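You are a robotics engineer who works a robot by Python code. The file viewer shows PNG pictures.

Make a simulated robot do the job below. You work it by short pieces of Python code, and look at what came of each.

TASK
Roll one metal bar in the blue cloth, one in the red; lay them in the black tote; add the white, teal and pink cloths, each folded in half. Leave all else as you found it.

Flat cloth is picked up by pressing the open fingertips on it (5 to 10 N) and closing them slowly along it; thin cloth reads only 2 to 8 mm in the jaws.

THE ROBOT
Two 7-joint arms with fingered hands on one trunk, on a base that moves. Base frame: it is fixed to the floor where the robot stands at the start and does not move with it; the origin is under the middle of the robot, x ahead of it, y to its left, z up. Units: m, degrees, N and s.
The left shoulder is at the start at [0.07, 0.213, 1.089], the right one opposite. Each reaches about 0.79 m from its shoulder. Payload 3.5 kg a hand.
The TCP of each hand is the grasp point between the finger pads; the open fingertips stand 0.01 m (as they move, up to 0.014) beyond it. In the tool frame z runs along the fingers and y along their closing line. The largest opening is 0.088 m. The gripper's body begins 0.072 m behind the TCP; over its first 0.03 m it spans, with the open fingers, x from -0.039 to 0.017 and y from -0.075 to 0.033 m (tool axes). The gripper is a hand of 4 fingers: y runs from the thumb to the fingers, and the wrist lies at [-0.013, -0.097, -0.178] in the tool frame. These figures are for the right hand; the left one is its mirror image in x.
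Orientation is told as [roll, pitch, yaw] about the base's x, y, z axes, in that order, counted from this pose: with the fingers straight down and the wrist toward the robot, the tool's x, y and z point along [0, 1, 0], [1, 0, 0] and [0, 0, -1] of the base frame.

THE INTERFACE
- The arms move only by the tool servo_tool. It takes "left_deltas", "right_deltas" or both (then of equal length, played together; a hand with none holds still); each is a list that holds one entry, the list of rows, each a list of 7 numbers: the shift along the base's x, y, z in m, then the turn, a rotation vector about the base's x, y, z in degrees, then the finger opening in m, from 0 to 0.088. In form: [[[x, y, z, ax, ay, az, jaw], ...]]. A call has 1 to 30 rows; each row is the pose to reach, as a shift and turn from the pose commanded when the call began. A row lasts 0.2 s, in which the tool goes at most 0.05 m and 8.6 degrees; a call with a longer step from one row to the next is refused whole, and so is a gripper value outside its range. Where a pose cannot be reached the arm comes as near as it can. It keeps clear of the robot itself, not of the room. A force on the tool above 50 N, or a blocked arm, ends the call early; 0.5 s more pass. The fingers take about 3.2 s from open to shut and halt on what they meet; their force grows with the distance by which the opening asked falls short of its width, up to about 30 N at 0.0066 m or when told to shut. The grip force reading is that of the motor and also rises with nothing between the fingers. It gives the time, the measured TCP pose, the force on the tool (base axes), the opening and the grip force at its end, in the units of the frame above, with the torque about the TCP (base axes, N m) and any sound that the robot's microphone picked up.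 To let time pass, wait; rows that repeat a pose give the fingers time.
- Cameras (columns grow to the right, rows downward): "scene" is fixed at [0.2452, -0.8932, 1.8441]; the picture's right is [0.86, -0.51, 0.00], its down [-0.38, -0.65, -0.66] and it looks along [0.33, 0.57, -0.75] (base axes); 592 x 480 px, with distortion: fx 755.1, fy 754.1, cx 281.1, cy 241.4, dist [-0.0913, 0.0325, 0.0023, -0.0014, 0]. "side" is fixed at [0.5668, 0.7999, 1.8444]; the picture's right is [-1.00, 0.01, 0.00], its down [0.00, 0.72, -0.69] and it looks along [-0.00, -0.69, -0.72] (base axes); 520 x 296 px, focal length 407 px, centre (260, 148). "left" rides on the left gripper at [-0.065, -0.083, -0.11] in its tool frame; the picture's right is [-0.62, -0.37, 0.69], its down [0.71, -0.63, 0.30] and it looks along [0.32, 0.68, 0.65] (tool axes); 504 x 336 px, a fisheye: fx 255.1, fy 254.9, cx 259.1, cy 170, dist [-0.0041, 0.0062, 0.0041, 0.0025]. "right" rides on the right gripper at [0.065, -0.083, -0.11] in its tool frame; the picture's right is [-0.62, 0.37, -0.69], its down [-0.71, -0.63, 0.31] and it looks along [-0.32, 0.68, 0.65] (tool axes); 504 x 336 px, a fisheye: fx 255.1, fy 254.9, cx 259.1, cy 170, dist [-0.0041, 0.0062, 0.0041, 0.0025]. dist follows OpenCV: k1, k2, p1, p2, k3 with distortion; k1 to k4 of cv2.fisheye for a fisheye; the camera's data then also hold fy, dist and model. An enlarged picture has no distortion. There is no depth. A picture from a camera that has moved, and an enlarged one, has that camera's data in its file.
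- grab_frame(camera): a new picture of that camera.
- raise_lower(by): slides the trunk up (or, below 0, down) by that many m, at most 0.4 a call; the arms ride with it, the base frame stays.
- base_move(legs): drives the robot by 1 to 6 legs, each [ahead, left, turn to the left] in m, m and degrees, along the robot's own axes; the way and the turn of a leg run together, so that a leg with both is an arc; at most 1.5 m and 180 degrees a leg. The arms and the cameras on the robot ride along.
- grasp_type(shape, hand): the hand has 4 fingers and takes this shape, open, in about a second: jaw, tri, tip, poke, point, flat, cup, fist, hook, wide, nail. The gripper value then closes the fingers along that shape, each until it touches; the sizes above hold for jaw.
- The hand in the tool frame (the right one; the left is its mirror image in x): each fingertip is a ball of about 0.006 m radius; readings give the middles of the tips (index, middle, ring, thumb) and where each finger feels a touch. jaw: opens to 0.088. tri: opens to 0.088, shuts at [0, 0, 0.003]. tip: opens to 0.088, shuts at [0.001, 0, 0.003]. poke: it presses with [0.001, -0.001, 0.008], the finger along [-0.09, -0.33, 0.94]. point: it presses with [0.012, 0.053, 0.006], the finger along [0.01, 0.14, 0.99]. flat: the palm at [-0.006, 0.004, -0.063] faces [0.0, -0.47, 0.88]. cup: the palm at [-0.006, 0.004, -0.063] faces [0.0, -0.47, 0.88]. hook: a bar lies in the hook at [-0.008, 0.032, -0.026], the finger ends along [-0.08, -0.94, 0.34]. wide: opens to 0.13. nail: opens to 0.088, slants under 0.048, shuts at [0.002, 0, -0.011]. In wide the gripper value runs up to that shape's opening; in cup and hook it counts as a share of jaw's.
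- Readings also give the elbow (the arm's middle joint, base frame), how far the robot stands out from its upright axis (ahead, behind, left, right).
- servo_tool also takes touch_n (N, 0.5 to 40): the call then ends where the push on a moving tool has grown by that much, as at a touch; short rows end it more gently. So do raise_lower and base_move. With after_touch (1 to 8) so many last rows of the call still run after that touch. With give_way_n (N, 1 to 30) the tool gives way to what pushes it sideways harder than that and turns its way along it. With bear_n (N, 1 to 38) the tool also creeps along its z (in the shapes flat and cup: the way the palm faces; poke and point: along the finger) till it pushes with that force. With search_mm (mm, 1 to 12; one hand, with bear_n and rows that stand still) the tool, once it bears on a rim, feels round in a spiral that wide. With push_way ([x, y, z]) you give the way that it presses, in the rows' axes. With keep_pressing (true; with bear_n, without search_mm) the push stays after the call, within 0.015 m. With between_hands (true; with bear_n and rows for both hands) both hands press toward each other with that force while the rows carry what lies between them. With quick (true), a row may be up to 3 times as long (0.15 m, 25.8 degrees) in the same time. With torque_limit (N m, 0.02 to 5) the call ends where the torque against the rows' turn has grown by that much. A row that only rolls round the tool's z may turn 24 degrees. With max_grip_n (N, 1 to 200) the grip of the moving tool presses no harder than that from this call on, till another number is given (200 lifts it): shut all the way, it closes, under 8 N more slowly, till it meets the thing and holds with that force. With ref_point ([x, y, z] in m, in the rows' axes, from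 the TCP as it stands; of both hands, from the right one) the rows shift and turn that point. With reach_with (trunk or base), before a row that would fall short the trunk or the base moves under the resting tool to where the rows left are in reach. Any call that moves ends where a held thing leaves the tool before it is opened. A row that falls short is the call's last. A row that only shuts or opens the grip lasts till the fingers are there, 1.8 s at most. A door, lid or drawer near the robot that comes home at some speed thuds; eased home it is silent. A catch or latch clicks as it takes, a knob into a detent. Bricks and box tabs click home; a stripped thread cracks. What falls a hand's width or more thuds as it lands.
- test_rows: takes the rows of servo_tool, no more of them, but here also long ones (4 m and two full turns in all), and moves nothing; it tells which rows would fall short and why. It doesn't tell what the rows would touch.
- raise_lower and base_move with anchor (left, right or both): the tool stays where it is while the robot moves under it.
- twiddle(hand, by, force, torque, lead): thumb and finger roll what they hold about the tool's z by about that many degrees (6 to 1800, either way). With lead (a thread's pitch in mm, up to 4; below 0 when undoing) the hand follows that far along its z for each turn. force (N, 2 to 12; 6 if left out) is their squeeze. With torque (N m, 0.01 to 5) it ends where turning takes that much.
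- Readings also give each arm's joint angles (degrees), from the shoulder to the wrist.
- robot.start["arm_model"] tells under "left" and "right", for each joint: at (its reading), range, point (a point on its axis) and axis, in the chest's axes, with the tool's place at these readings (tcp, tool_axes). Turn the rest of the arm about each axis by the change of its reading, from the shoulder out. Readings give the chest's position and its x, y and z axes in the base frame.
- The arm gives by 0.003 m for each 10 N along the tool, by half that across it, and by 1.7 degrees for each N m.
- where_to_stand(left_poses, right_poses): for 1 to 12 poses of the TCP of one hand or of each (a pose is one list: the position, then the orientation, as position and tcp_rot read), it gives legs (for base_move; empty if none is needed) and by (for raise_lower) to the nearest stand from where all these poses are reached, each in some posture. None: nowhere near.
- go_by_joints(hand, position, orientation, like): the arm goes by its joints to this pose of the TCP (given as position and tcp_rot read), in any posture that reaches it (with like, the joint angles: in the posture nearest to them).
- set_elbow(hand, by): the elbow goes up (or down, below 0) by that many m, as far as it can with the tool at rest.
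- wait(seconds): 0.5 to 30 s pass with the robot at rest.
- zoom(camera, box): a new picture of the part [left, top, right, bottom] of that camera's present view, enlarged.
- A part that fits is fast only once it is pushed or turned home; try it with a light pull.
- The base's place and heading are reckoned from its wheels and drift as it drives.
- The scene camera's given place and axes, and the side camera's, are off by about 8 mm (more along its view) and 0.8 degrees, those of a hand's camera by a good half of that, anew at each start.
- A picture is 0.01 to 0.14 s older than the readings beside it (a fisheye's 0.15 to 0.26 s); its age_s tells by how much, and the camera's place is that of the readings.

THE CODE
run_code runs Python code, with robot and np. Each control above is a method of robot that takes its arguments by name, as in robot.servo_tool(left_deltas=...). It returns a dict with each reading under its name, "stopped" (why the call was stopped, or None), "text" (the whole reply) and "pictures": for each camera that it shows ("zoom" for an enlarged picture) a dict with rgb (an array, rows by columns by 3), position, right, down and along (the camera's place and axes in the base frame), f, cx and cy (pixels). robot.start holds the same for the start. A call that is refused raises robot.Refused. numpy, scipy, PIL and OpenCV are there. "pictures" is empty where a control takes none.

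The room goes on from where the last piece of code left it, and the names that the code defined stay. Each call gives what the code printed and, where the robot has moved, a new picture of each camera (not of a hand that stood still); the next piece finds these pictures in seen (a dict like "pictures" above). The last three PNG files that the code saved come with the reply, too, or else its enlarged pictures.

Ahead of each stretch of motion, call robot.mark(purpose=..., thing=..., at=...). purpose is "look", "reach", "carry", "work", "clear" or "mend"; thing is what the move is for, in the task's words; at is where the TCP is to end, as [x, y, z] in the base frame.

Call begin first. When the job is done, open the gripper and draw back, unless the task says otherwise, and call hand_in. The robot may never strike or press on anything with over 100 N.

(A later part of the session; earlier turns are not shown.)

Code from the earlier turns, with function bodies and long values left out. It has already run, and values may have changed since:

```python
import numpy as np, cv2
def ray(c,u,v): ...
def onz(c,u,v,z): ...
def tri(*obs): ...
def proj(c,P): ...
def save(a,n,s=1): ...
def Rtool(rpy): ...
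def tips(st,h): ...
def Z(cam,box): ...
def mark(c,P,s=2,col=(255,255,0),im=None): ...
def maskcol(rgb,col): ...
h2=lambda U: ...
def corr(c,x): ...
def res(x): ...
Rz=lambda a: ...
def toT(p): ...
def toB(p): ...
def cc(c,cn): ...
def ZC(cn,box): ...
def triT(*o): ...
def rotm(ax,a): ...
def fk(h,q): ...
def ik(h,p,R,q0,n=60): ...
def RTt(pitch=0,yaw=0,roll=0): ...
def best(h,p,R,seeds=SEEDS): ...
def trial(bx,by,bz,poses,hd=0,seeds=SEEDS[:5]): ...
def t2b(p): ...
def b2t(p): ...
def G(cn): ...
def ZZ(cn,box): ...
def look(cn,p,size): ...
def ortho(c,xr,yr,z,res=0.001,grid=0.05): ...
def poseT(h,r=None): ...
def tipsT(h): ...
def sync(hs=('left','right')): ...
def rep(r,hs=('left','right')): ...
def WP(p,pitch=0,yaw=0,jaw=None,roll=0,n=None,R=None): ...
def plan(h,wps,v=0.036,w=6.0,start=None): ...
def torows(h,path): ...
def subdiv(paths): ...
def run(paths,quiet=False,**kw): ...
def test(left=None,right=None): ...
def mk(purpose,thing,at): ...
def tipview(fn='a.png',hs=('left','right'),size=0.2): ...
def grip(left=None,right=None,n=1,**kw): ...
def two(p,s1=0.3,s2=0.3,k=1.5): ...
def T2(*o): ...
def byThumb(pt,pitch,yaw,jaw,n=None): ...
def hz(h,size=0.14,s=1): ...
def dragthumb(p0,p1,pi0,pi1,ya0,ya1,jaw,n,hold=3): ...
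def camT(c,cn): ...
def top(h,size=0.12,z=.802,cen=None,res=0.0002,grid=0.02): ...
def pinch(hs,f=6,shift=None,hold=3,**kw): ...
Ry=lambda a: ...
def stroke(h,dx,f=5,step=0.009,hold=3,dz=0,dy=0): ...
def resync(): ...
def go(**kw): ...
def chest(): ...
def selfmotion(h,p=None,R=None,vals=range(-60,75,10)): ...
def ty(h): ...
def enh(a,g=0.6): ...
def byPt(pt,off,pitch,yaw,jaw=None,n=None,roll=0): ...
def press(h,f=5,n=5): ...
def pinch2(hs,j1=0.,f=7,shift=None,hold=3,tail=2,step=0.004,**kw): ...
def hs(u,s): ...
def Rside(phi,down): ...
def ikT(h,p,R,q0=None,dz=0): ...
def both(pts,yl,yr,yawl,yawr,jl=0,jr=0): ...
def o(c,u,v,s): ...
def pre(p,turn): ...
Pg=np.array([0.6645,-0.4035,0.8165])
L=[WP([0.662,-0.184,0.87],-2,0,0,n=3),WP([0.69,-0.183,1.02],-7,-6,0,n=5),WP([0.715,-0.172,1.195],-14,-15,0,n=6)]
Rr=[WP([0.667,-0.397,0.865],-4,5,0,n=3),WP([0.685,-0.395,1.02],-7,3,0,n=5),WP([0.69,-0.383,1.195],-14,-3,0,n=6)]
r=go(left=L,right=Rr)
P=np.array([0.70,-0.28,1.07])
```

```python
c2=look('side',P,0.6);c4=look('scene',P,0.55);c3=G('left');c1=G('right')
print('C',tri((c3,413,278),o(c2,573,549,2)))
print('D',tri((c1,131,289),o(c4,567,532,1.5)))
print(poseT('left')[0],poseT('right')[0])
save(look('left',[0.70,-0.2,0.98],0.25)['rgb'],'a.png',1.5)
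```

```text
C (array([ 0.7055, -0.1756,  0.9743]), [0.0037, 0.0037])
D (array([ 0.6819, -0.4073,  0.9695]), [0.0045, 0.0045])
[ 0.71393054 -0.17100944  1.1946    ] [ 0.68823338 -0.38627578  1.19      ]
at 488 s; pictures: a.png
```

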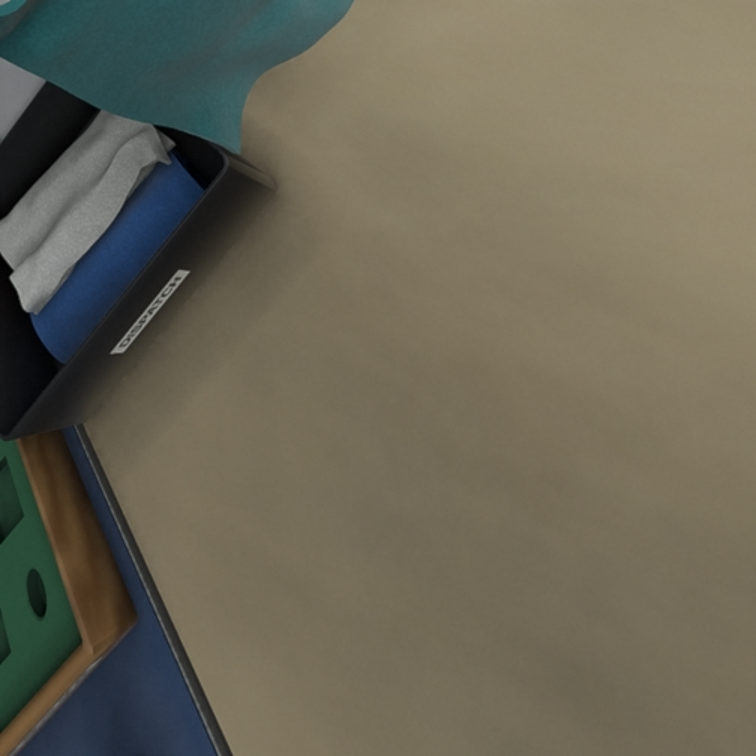

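```python
mk('carry','teal cloth',[0.768,-0.112,1.1])
r=robot.base_move(legs=[[0,0,26]]);rep(r);sync()
print(r['robot x, y, heading'])
L,Rr=both([(0.755,1.175,-12,7),(0.767,1.11,-8,4),(0.768,1.075,-7,3)],0.101,-0.112,-6,16)
test(L,Rr)
r=go(left=L,right=Rr)
P=np.array([0.77,0,0.87])
save(look('side',P,0.5)['rgb'],'a.png',2);save(look('left',P,0.35)['rgb'],'b.png',1.5);save(look('right',P,0.35)['rgb'],'c.png',1.5)
```

```text
t 489.6 stopped: None
  left [0.6198 0.0412 1.1942] rpy [  0.1 -13.3  11.6] F [-0.3 -1.  -0.7] M [0.06, -0.12, 0.02] w 0.003 gf 30.2 q [168.  42.  57. 111.  70. -15. -25.]
  right [ 0.6919 -0.1637  1.19  ] rpy [ -0.4 -13.7  23. ] F [-0.1  0.4  0.2] M [-0.04, 0.06, 0.01] w 0.0049 gf 29.9 q [158.  12.  66.  96.  60. -16. -11.]
   > stops so far: 2
[0.2759, -0.1986, 29.0]
test 14 rows: every row is in reach
left fingertips at the last pose, as now bent (base frame): [[0.715, 0.311, 1.073], [0.717, 0.327, 1.073], [0.706, 0.339, 1.076], [0.708, 0.315, 1.075]]
right fingertips at the last pose, as now bent (base frame): [[0.774, 0.122, 1.074], [0.779, 0.108, 1.074], [0.784, 0.095, 1.076], [0.77, 0.114, 1.077]]
t 493.4 stopped: None
  left [0.7673 0.1017 1.0749] rpy [ 0.  -6.9 -6. ] F [-0.3 -0.6 -0.7] M [0.08, -0.12, 0.07] w 0.003 gf 30.2 q [138.  38.  50.  80.  45. -19. -57.]
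  right [ 0.7673 -0.1111  1.075 ] rpy [ 0.1 -7.  16.1] F [0.1 0.1 0.1] M [-0.02, 0.05, 0.02] w 0.0049 gf 29.5 q [140.  -3.  57.  79.  56. -13.  -8.]
   > left joints allow a turn about the tool's z of: [70.0, -90.0]
   > right joints allow a turn about the tool's z of: [20.0, -110.0]
   > stops so far: 2
at 494 s; pictures: scene, right, left, side, a.png, b.png, c.png
```

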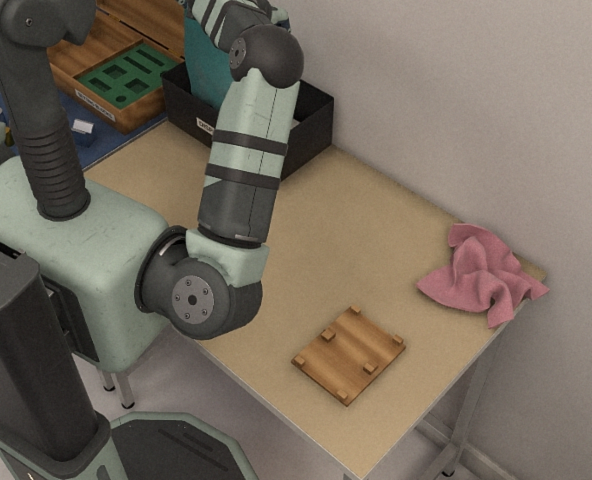

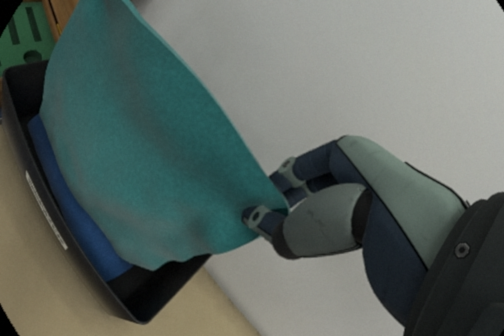

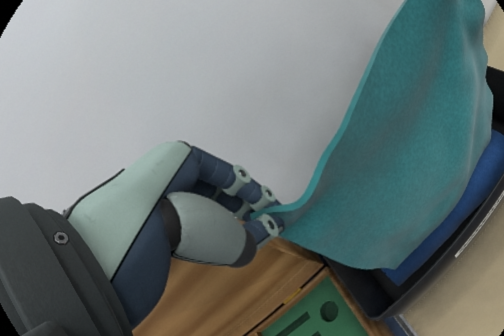

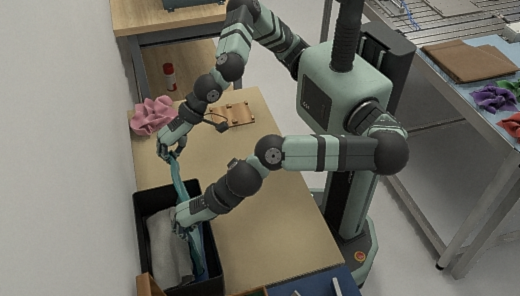

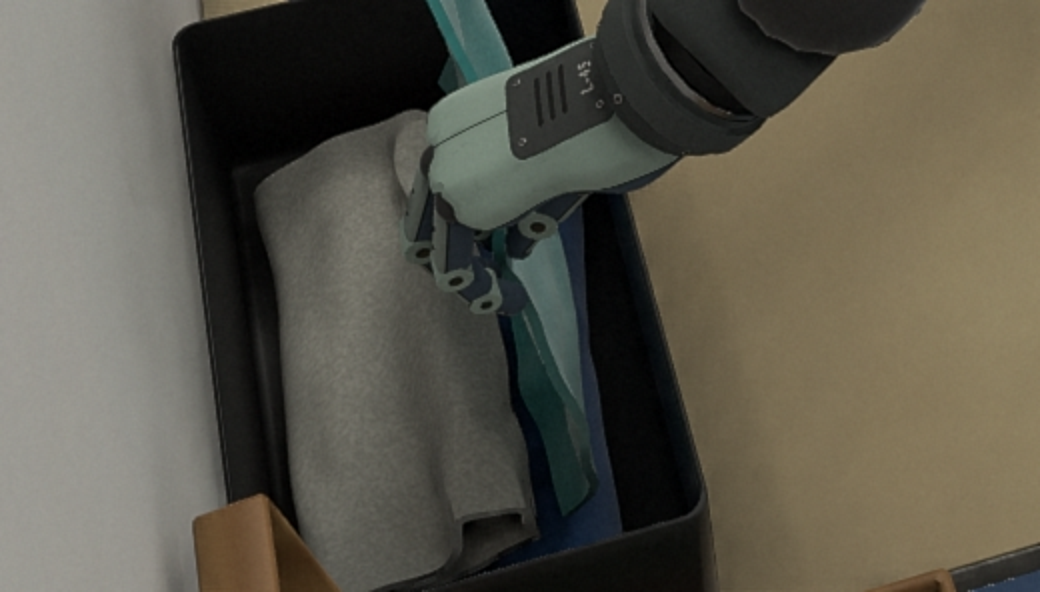

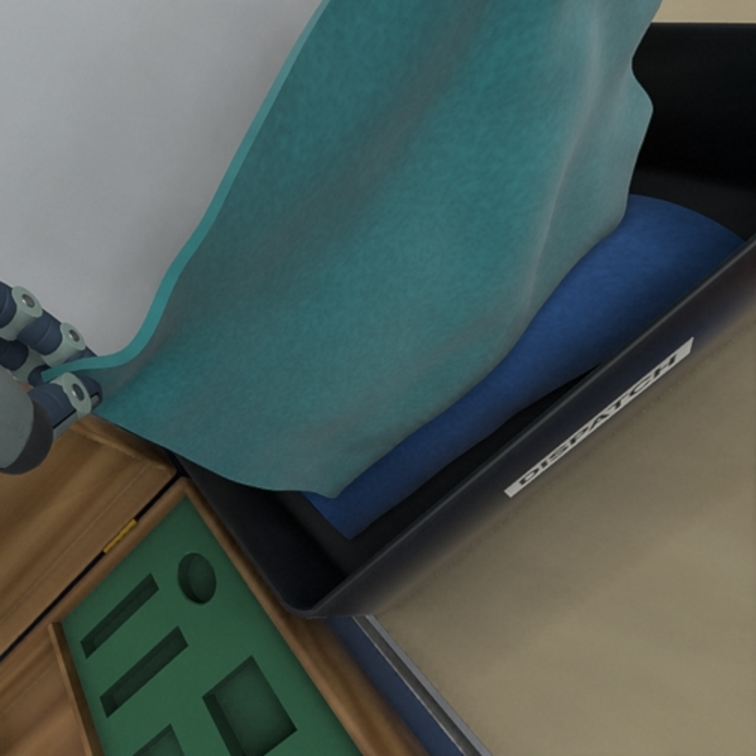

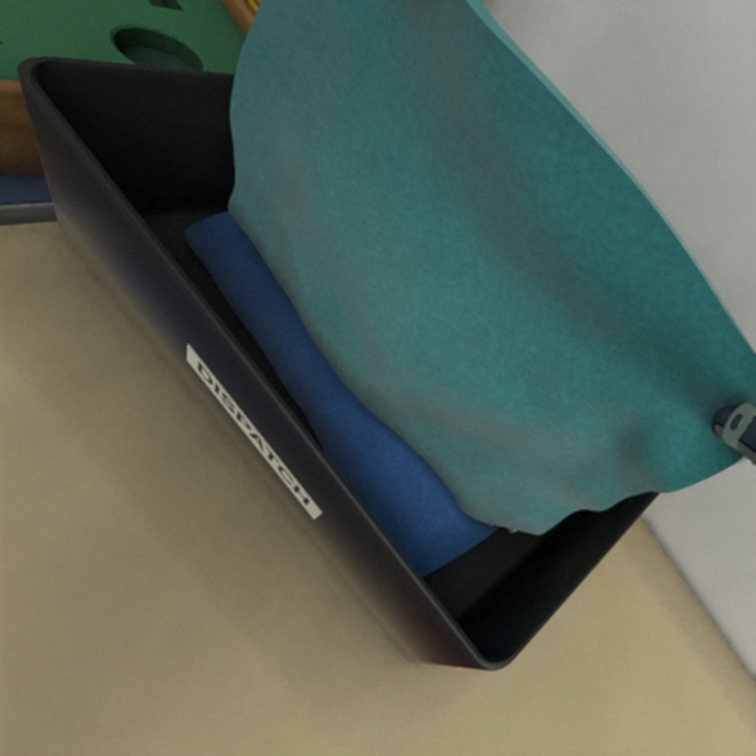

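```python
L,Rr=both([(0.797,1.066,-6,2),(0.825,1.046,-5,2),(0.846,1.016,-4,3),(0.857,0.985,-4,3)],0.101,-0.112,-8,20)
test(L,Rr)
mk('work','teal cloth',[0.857,-0.112,0.985])
r=go(left=L,right=Rr)
P=np.array([0.80,0,0.87])
c2=look('side',P,0.5);c3=look('left',P,0.3);c1=look('right',P,0.3)
save(c2['rgb'],'a.png',2);save(c3['rgb'],'b.png',1.7);save(c1['rgb'],'c.png',1.7)
```

```text
test 10 rows: every row is in reach
left fingertips at the last pose, as now bent (base frame): [[0.8, 0.336, 0.983], [0.802, 0.352, 0.982], [0.792, 0.364, 0.986], [0.793, 0.34, 0.986]]
right fingertips at the last pose, as now bent (base frame): [[0.859, 0.148, 0.983], [0.865, 0.134, 0.984], [0.871, 0.121, 0.986], [0.855, 0.139, 0.987]]
t 496.9 stopped: None
  left [0.8576 0.1014 0.9849] rpy [-0.  -3.8 -8.2] F [-0.2 -1.  -1. ] M [0.1, -0.12, 0.07] w 0.003 gf 30.2 q [117.  22.  46.  50.  34. -28. -61.]
  right [ 0.8561 -0.1109  0.9848] rpy [ 0.  -4.3 20.2] F [0.2 0.3 0.2] M [-0.02, 0.04, 0.01] w 0.0049 gf 30.1 q [123.  -6.  46.  60.  43. -14. -20.]
   > left joints allow a turn about the tool's z of: [30.0, -60.0]
   > right joints allow a turn about the tool's z of: [20.0, -70.0]
   > stops so far: 2
at 497 s; pictures: scene, right, left, side, a.png, b.png, c.png
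```

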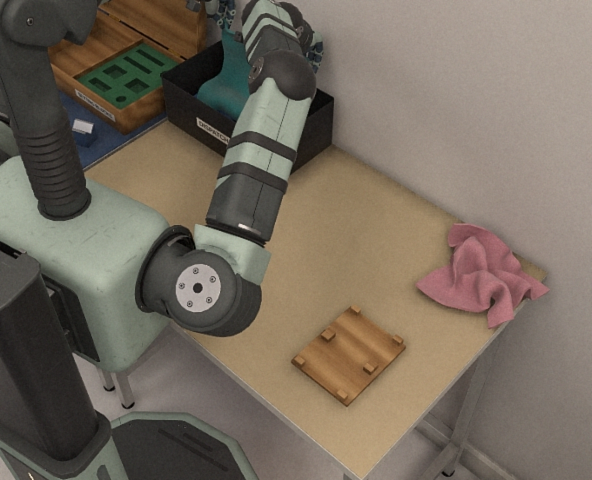

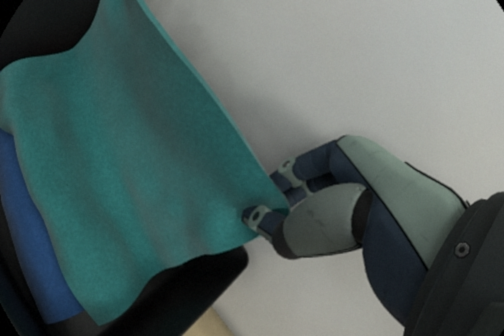

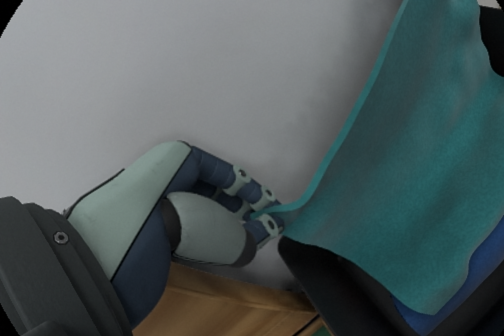

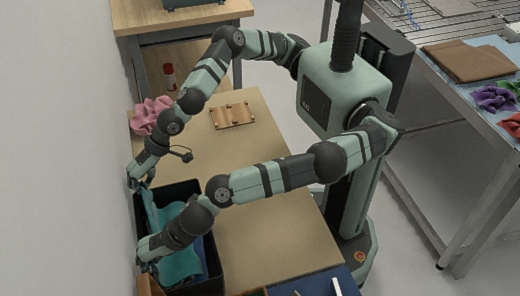

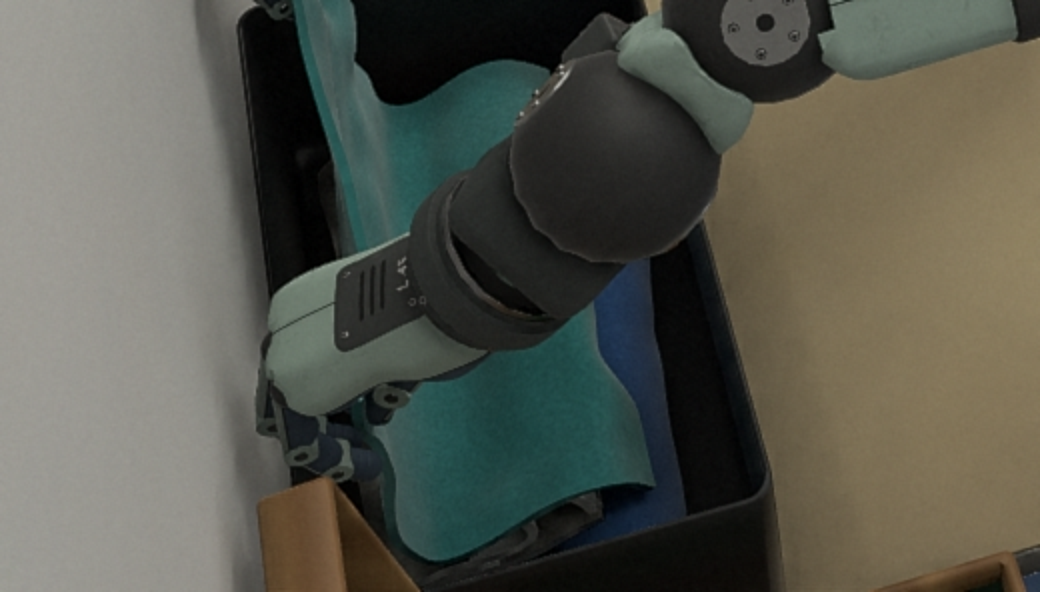

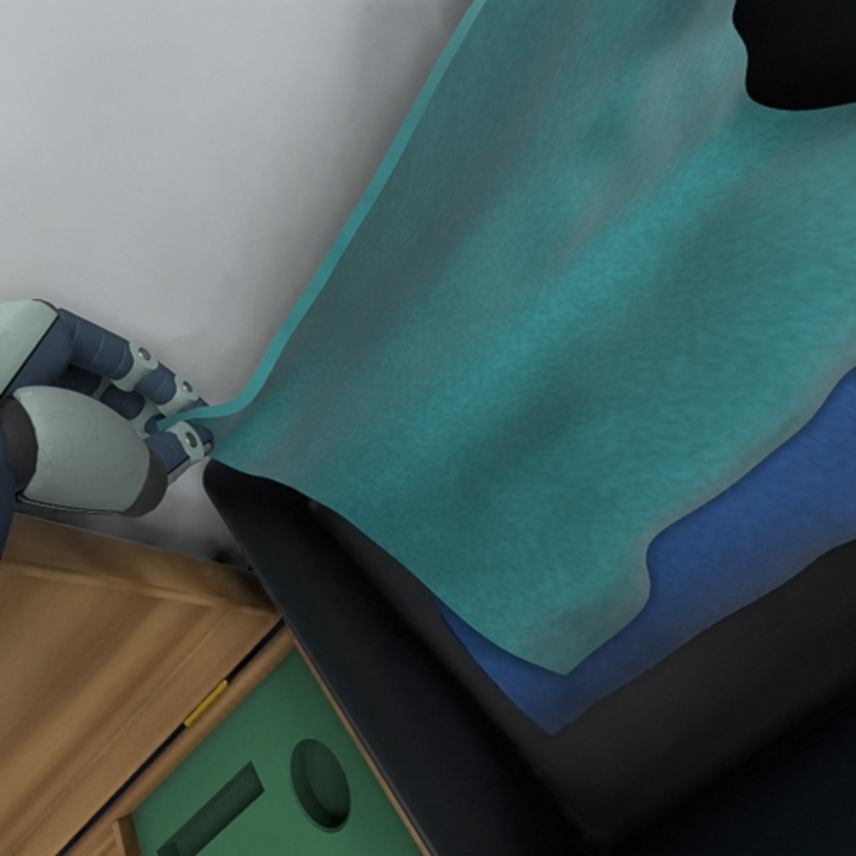

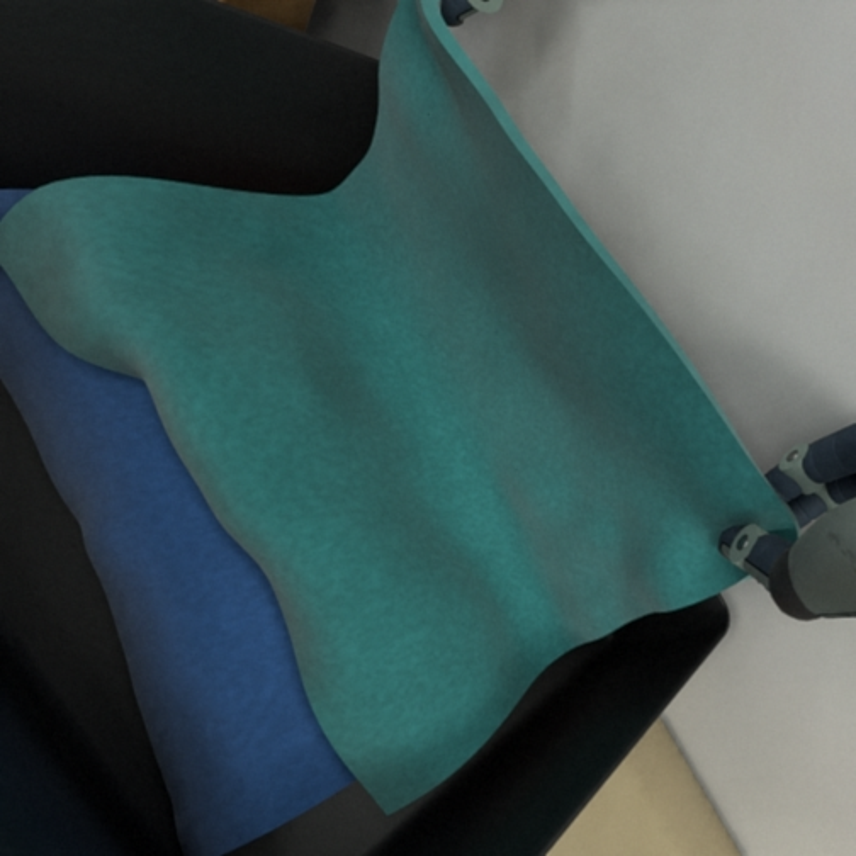

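```python
print('C',tri(o(c2,654,486,2),o(c3,567,673,1.7)))
for z in(0.84,0.85,0.86): print(z,onz(*o(c1,388,814,1.7),z),onz(*o(c1,230,535,1.7),z),onz(*o(c3,650,540,1.7),z))
a=ortho(look('left',P,0.6),[0.72,0.9],[-0.17,0.16],0.856,res=0.0005,grid=0.02);b=ortho(look('right',P,0.6),[0.72,0.9],[-0.17,0.16],0.856,res=0.0005,grid=0.02)
save(np.vstack([a,b]),'a.png',1.4)
save(look('side',[0.81,0.1,0.87],0.24)['rgb'],'b.png',2)
```

```text
C (array([0.7624, 0.0955, 0.8465]), [0.002, 0.002])
0.84 [ 0.76363823 -0.14042884  0.84      ] [ 0.76563784 -0.01586737  0.84      ] [0.77650504 0.0379797  0.84      ]
0.85 [ 0.7630716  -0.13801461  0.85      ] [ 0.7649911  -0.01844358  0.85      ] [0.7758031  0.03844051 0.85      ]
0.86 [ 0.76250496 -0.13560037  0.86      ] [ 0.76434435 -0.02101979  0.86      ] [0.77510116 0.03890133 0.86      ]
at 497 s; pictures: a.png, b.png
```

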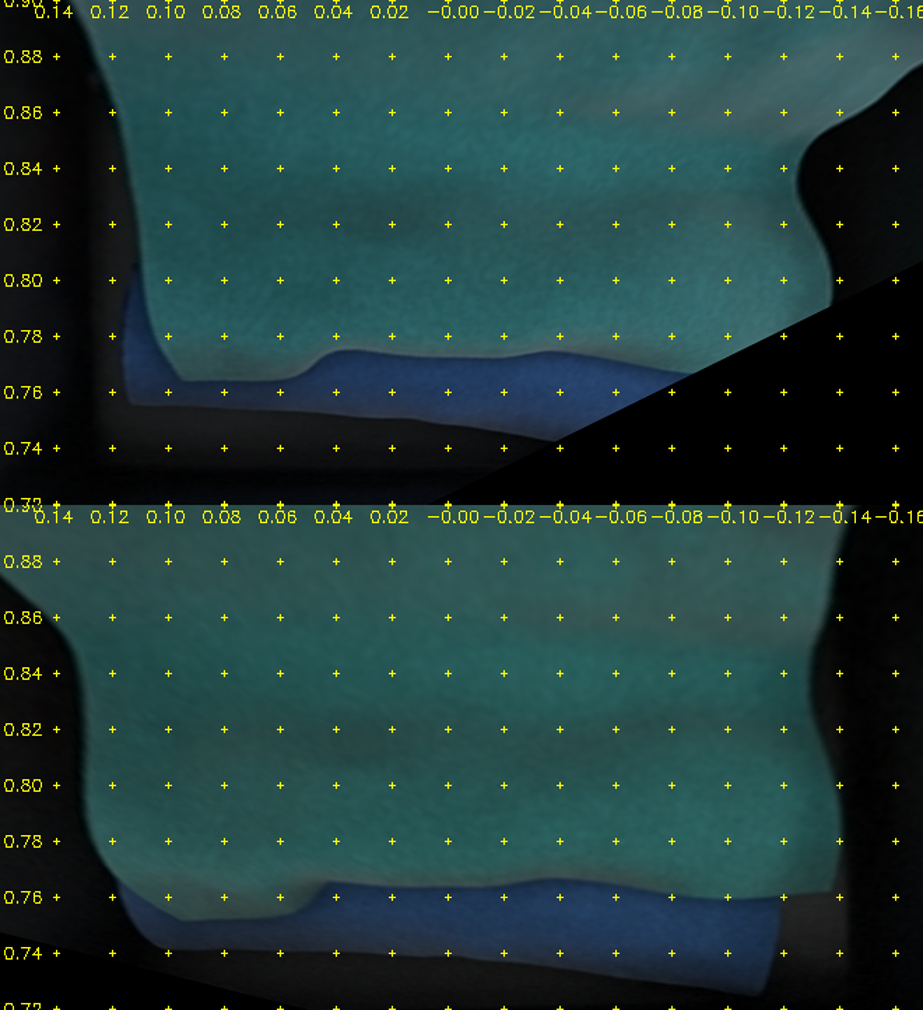

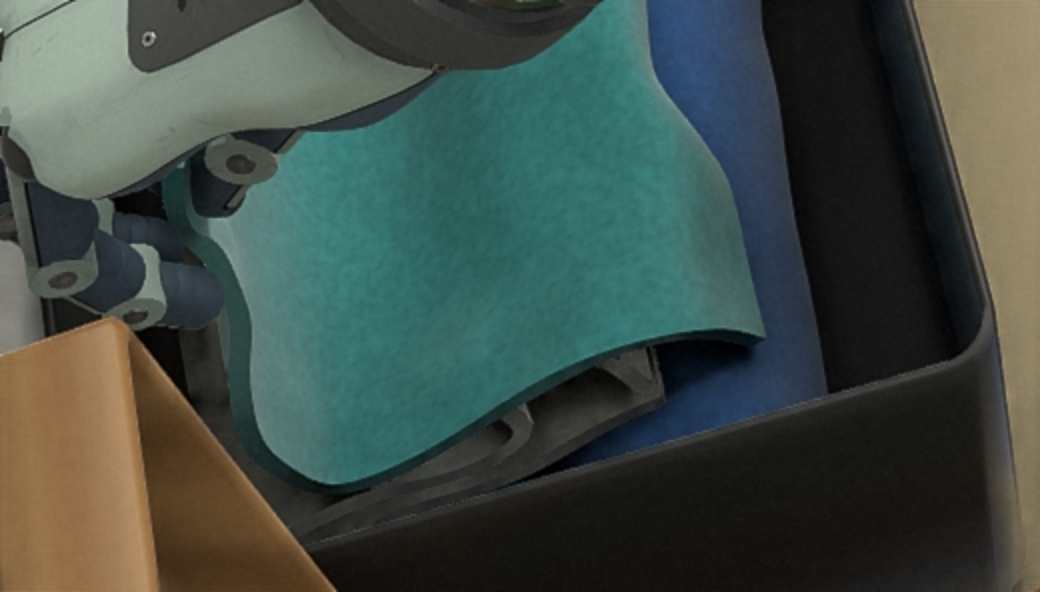

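```python
L,Rr=both([(0.851,0.95,-2,2),(0.828,0.915,0,3),(0.798,0.895,2,3),(0.778,0.886,4,2)],0.094,-0.116,-8,20)
test(L,Rr)
mk('work','teal cloth',[0.778,-0.116,0.886])
r=go(left=L,right=Rr)
P=np.array([0.80,0,0.87])
a=ortho(look('left',P,0.6),[0.72,0.9],[-0.17,0.16],0.865,res=0.0005,grid=0.02);b=ortho(look('right',P,0.6),[0.72,0.9],[-0.17,0.16],0.865,res=0.0005,grid=0.02)
save(np.vstack([a,b]),'a.png',1.3)
save(hz('left',0.17),'b.png',1.5);save(hz('right',0.17),'c.png',1.5)
```

```text
test 10 rows: every row is in reach
left fingertips at the last pose, as now bent (base frame): [[0.725, 0.307, 0.883], [0.728, 0.323, 0.882], [0.718, 0.335, 0.886], [0.719, 0.311, 0.887]]
right fingertips at the last pose, as now bent (base frame): [[0.784, 0.121, 0.883], [0.79, 0.108, 0.884], [0.796, 0.095, 0.886], [0.78, 0.113, 0.887]]
t 499.7 stopped: None
  left [0.7774 0.095  0.8859] rpy [-0.2  4.1 -8.1] F [-0.3 -1.1 -0.7] M [0.14, -0.13, 0.06] w 0.003 gf 29.8 q [116.  33.  47.  76.  36. -13. -59.]
  right [ 0.7777 -0.1151  0.8865] rpy [ 0.   3.8 20.2] F [0.2 0.5 0.7] M [-0.06, 0.03, -0.01] w 0.0048 gf 30.1 q [119.  -4.  50.  78.  46.  -4. -12.]
   > left joints allow a turn about the tool's z of: [60.0, -80.0]
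   > right joints allow a turn about the tool's z of: [40.0, -100.0]
   > stops so far: 2
at 500 s; pictures: scene, right, left, side, a.png, b.png, c.png
```

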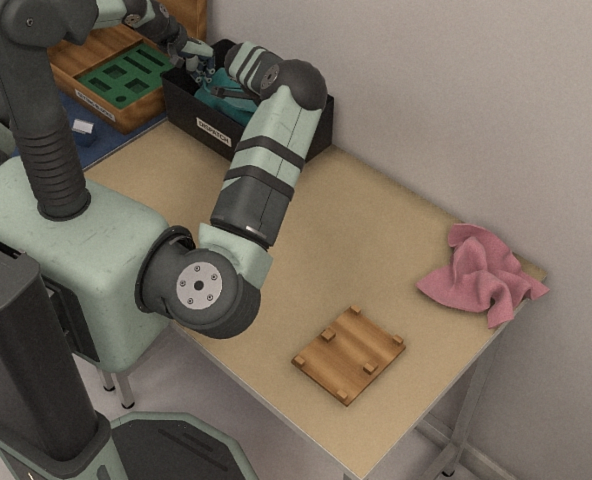

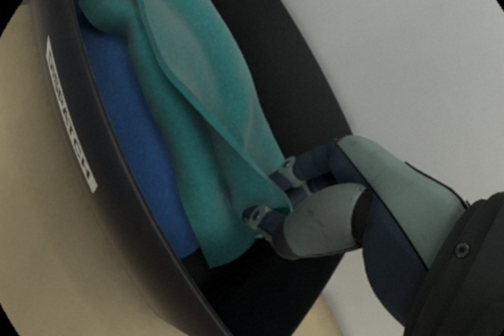

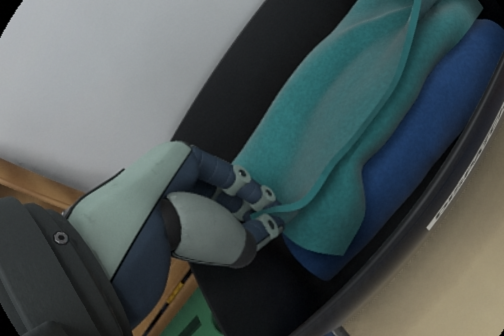

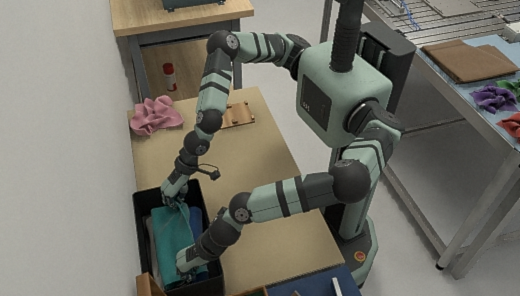

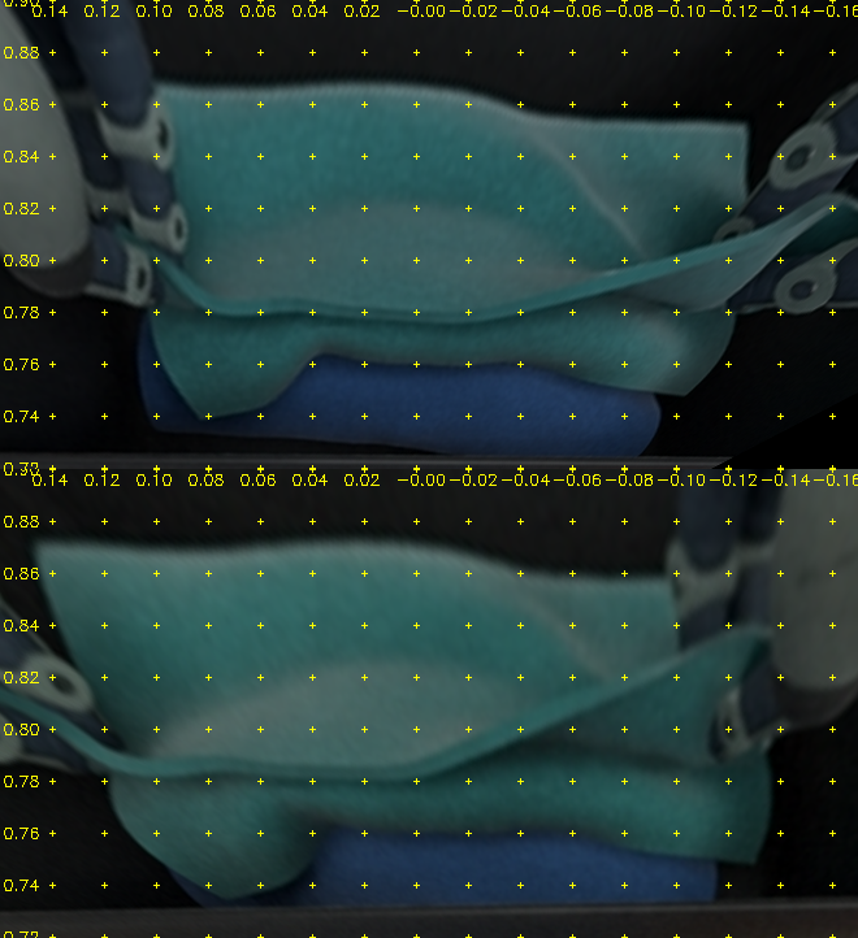

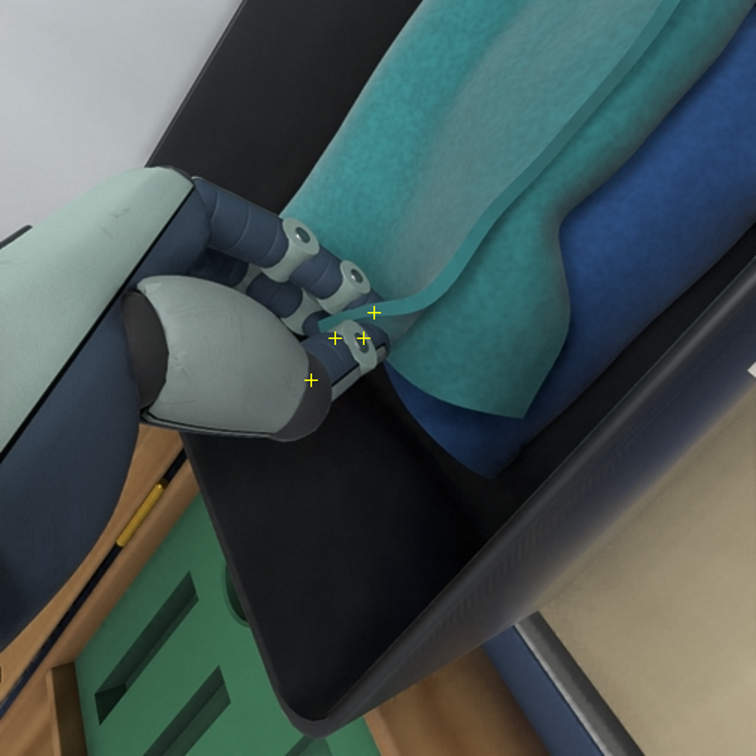

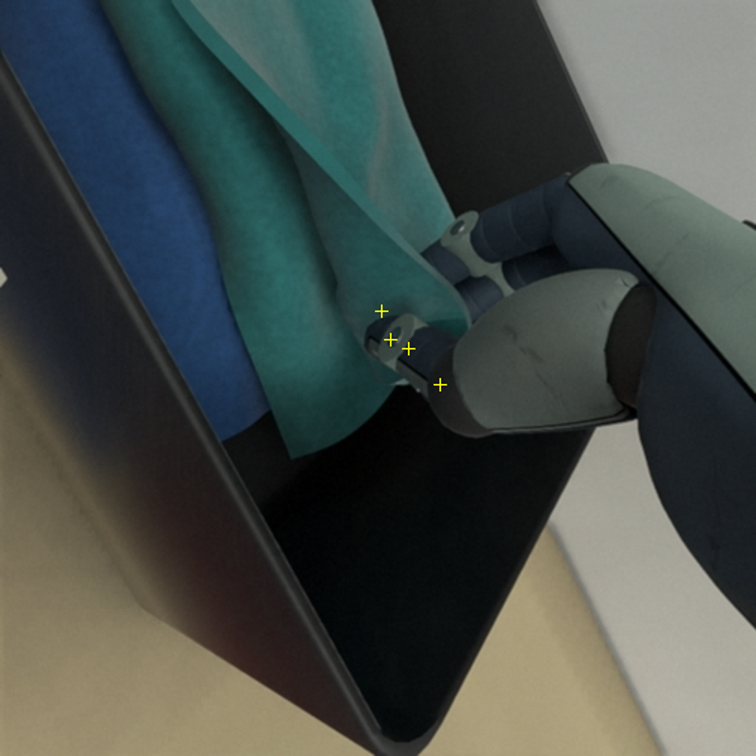

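```python
pl=np.array([0.772,0.094,0.884]);pr=np.array([0.777,-0.116,0.881])
mk('clear','teal cloth',[0.77,-0.13,0.97])
L=[WP(pl,8,-8,0,n=2),WP(pl-ty('left')*0.008+[0,0,0.003],11,-8,0.026,n=5)]
Rr=[WP(pr,8,20,0,n=2),WP(pr-ty('right')*0.010+[0,0,0.003],11,20,0.028,n=5)]
r=go(left=L,right=Rr)
L=[WP(L[-1]['p']+[-0.006,0,0.022],11,-8,0.03,n=3),WP([0.76,0.08,0.975],6,-8,0.038,n=3)]
Rr=[WP(Rr[-1]['p']+[-0.009,-0.002,0.024],11,20,0.03,n=3),WP([0.765,-0.135,0.975],6,20,0.038,n=3)]
r=go(left=L,right=Rr)
a=ortho(look('left',P,0.6),[0.72,0.92],[-0.17,0.16],0.868,res=0.0005,grid=0.02);b=ortho(look('right',P,0.6),[0.72,0.92],[-0.17,0.16],0.868,res=0.0005,grid=0.02)
save(np.vstack([a,b]),'a.png',1.3)
save(look('left',P,0.28)['rgb'],'b.png',1.7);save(look('right',P,0.28)['rgb'],'c.png',1.7)
```

```text
t 501.7 stopped: None
  left [0.7636 0.0963 0.8868] rpy [ 0.  10.6 -8.1] F [-0.4 -1.  -0.6] M [0.15, -0.07, 0.03] w 0.0251 gf 0.1 q [117.  30.  45.  73.  41. -19. -59.]
  right [ 0.7666 -0.1182  0.8842] rpy [-0.1 11.  19.9] F [0.4 0.4 0.4] M [-0.06, 0.07, 0.0] w 0.0241 gf 0.2 q [118.  -6.  50.  72.  49. -14. -14.]
   > left joints allow a turn about the tool's z of: [60.0, -80.0]
   > right joints allow a turn about the tool's z of: [30.0, -90.0]
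   > stops so far: 2
t 503.9 stopped: None
  left [0.7592 0.0804 0.9755] rpy [ 0.   5.9 -8.1] F [ 0.  -1.  -0.8] M [0.12, -0.03, 0.03] w 0.0378 gf 0.0 q [129.  32.  47.  79.  45. -21. -56.]
  right [ 0.7636 -0.1345  0.975 ] rpy [-0.2  6.1 19.9] F [0.5 0.3 0.2] M [-0.06, 0.07, 0.01] w 0.0355 gf 0.1 q [130.  -0.  53.  80.  51. -16. -13.]
   > left joints allow a turn about the tool's z of: [70.0, -90.0]
   > right joints allow a turn about the tool's z of: [30.0, -100.0]
   > stops so far: 2
at 504 s; pictures: scene, right, left, side, a.png, b.png, c.png
```

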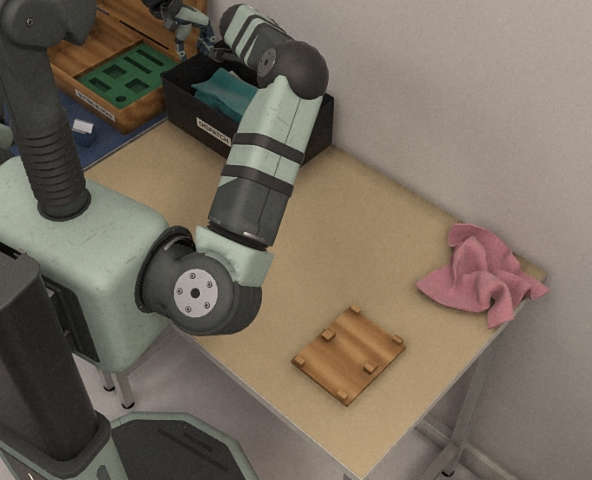

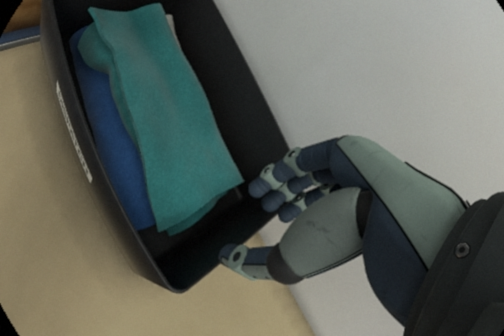

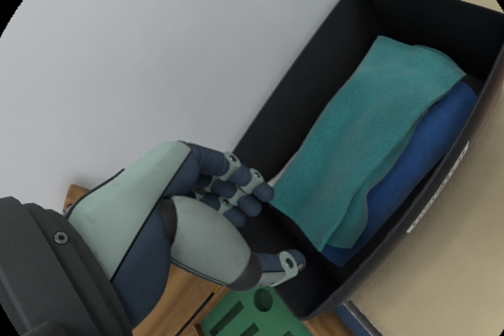

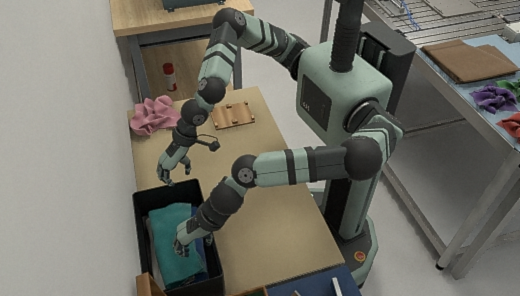

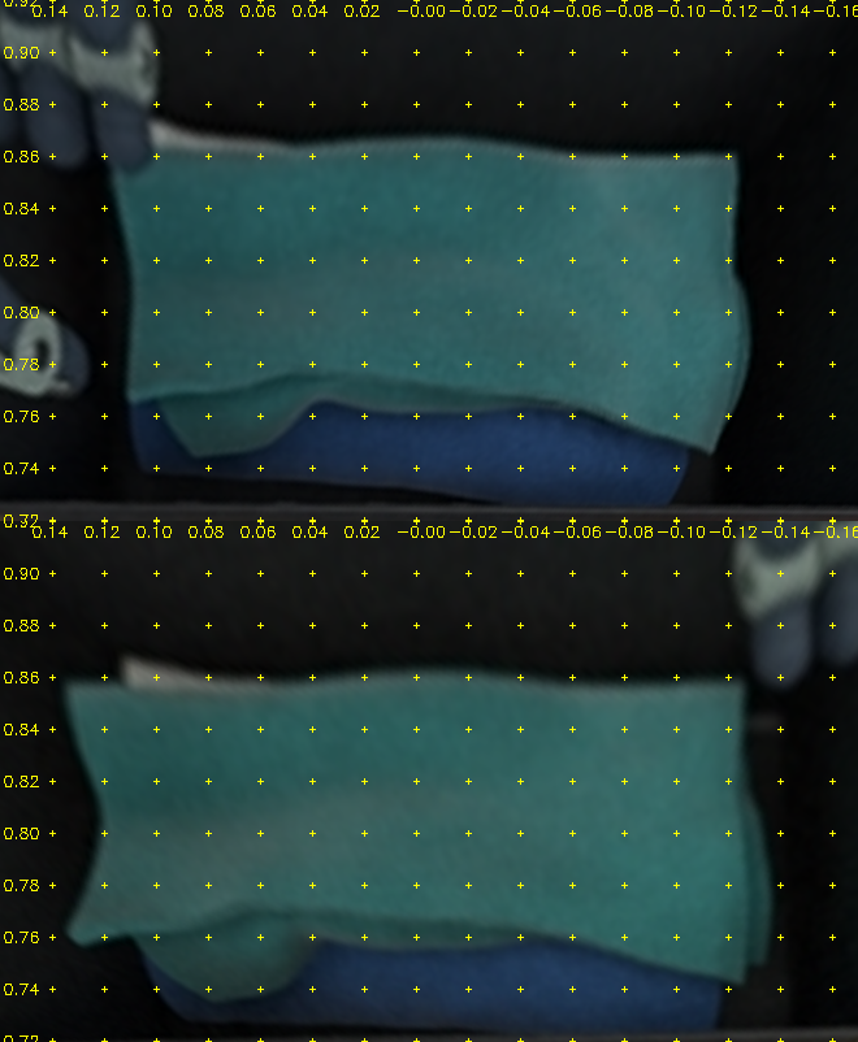

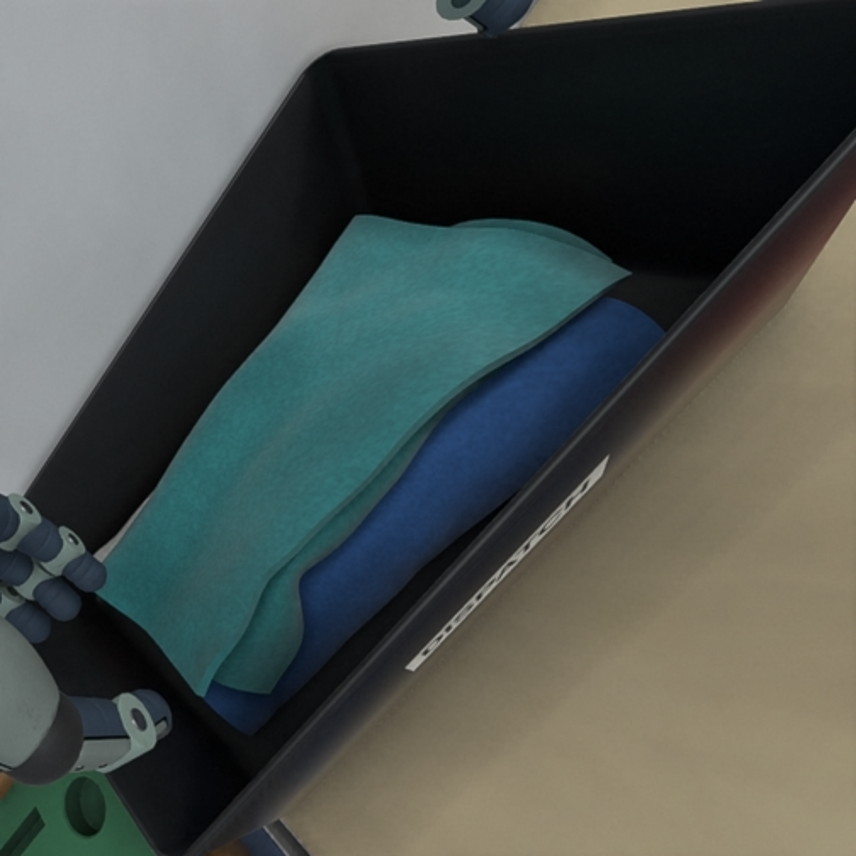

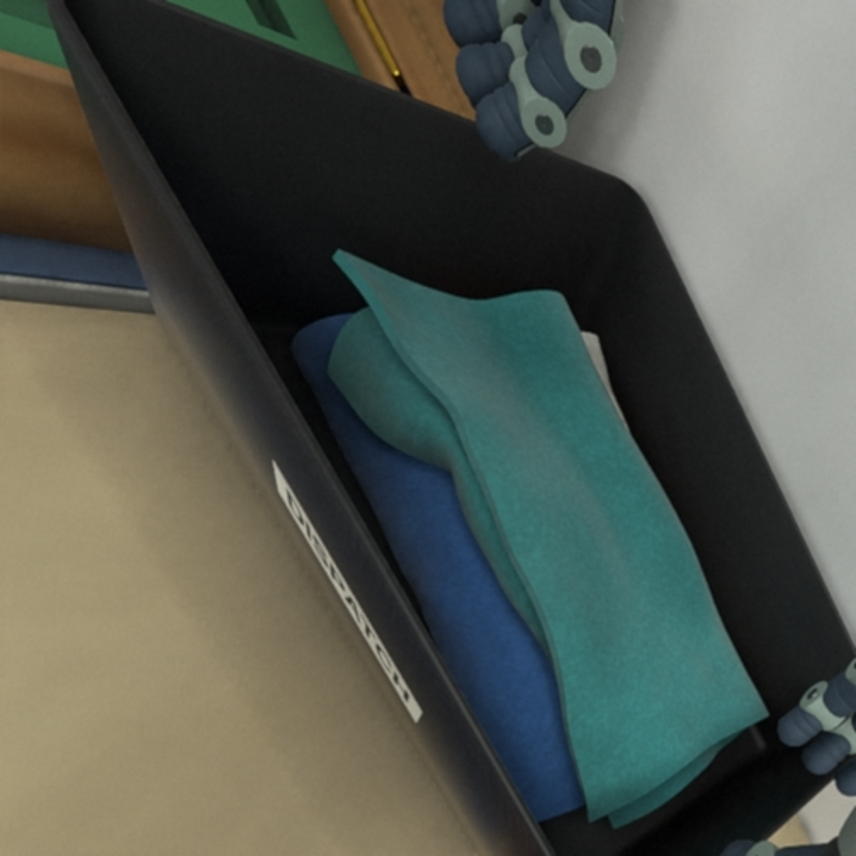

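```python
c3=look('left',P,0.28);c1=look('right',P,0.28)
for nm,a,b in [('topA',(204,696),(337,252)),('lowC',(271,693),(330,375)),('topB',(632,273),(591,820)),('foldR',(358,216),(767,716))]:
    print(nm,tri(o(c3,*a,1.7),o(c1,*b,1.7)))
Pp=np.array([0.80,-0.6,0.815])
c4=look('scene',Pp,0.36);c2=look('side',Pp,0.4)
save(c4['rgb'],'a.png',2);save(c2['rgb'],'b.png',2)
save(ortho(c4,[0.66,0.94],[-0.74,-0.46],0.803,res=0.0003,grid=0.02),'c.png')
```

```text
topA (array([0.7481, 0.0941, 0.9066]), [0.0021, 0.0021])
lowC (array([0.743 , 0.0872, 0.8562]), [0.0039, 0.0039])
topB (array([ 0.7511, -0.1281,  0.8441]), [0.001, 0.001])
foldR (array([ 0.863 , -0.1262,  0.8603]), [0.0008, 0.0008])
at 504 s; pictures: a.png, b.png, c.png
```

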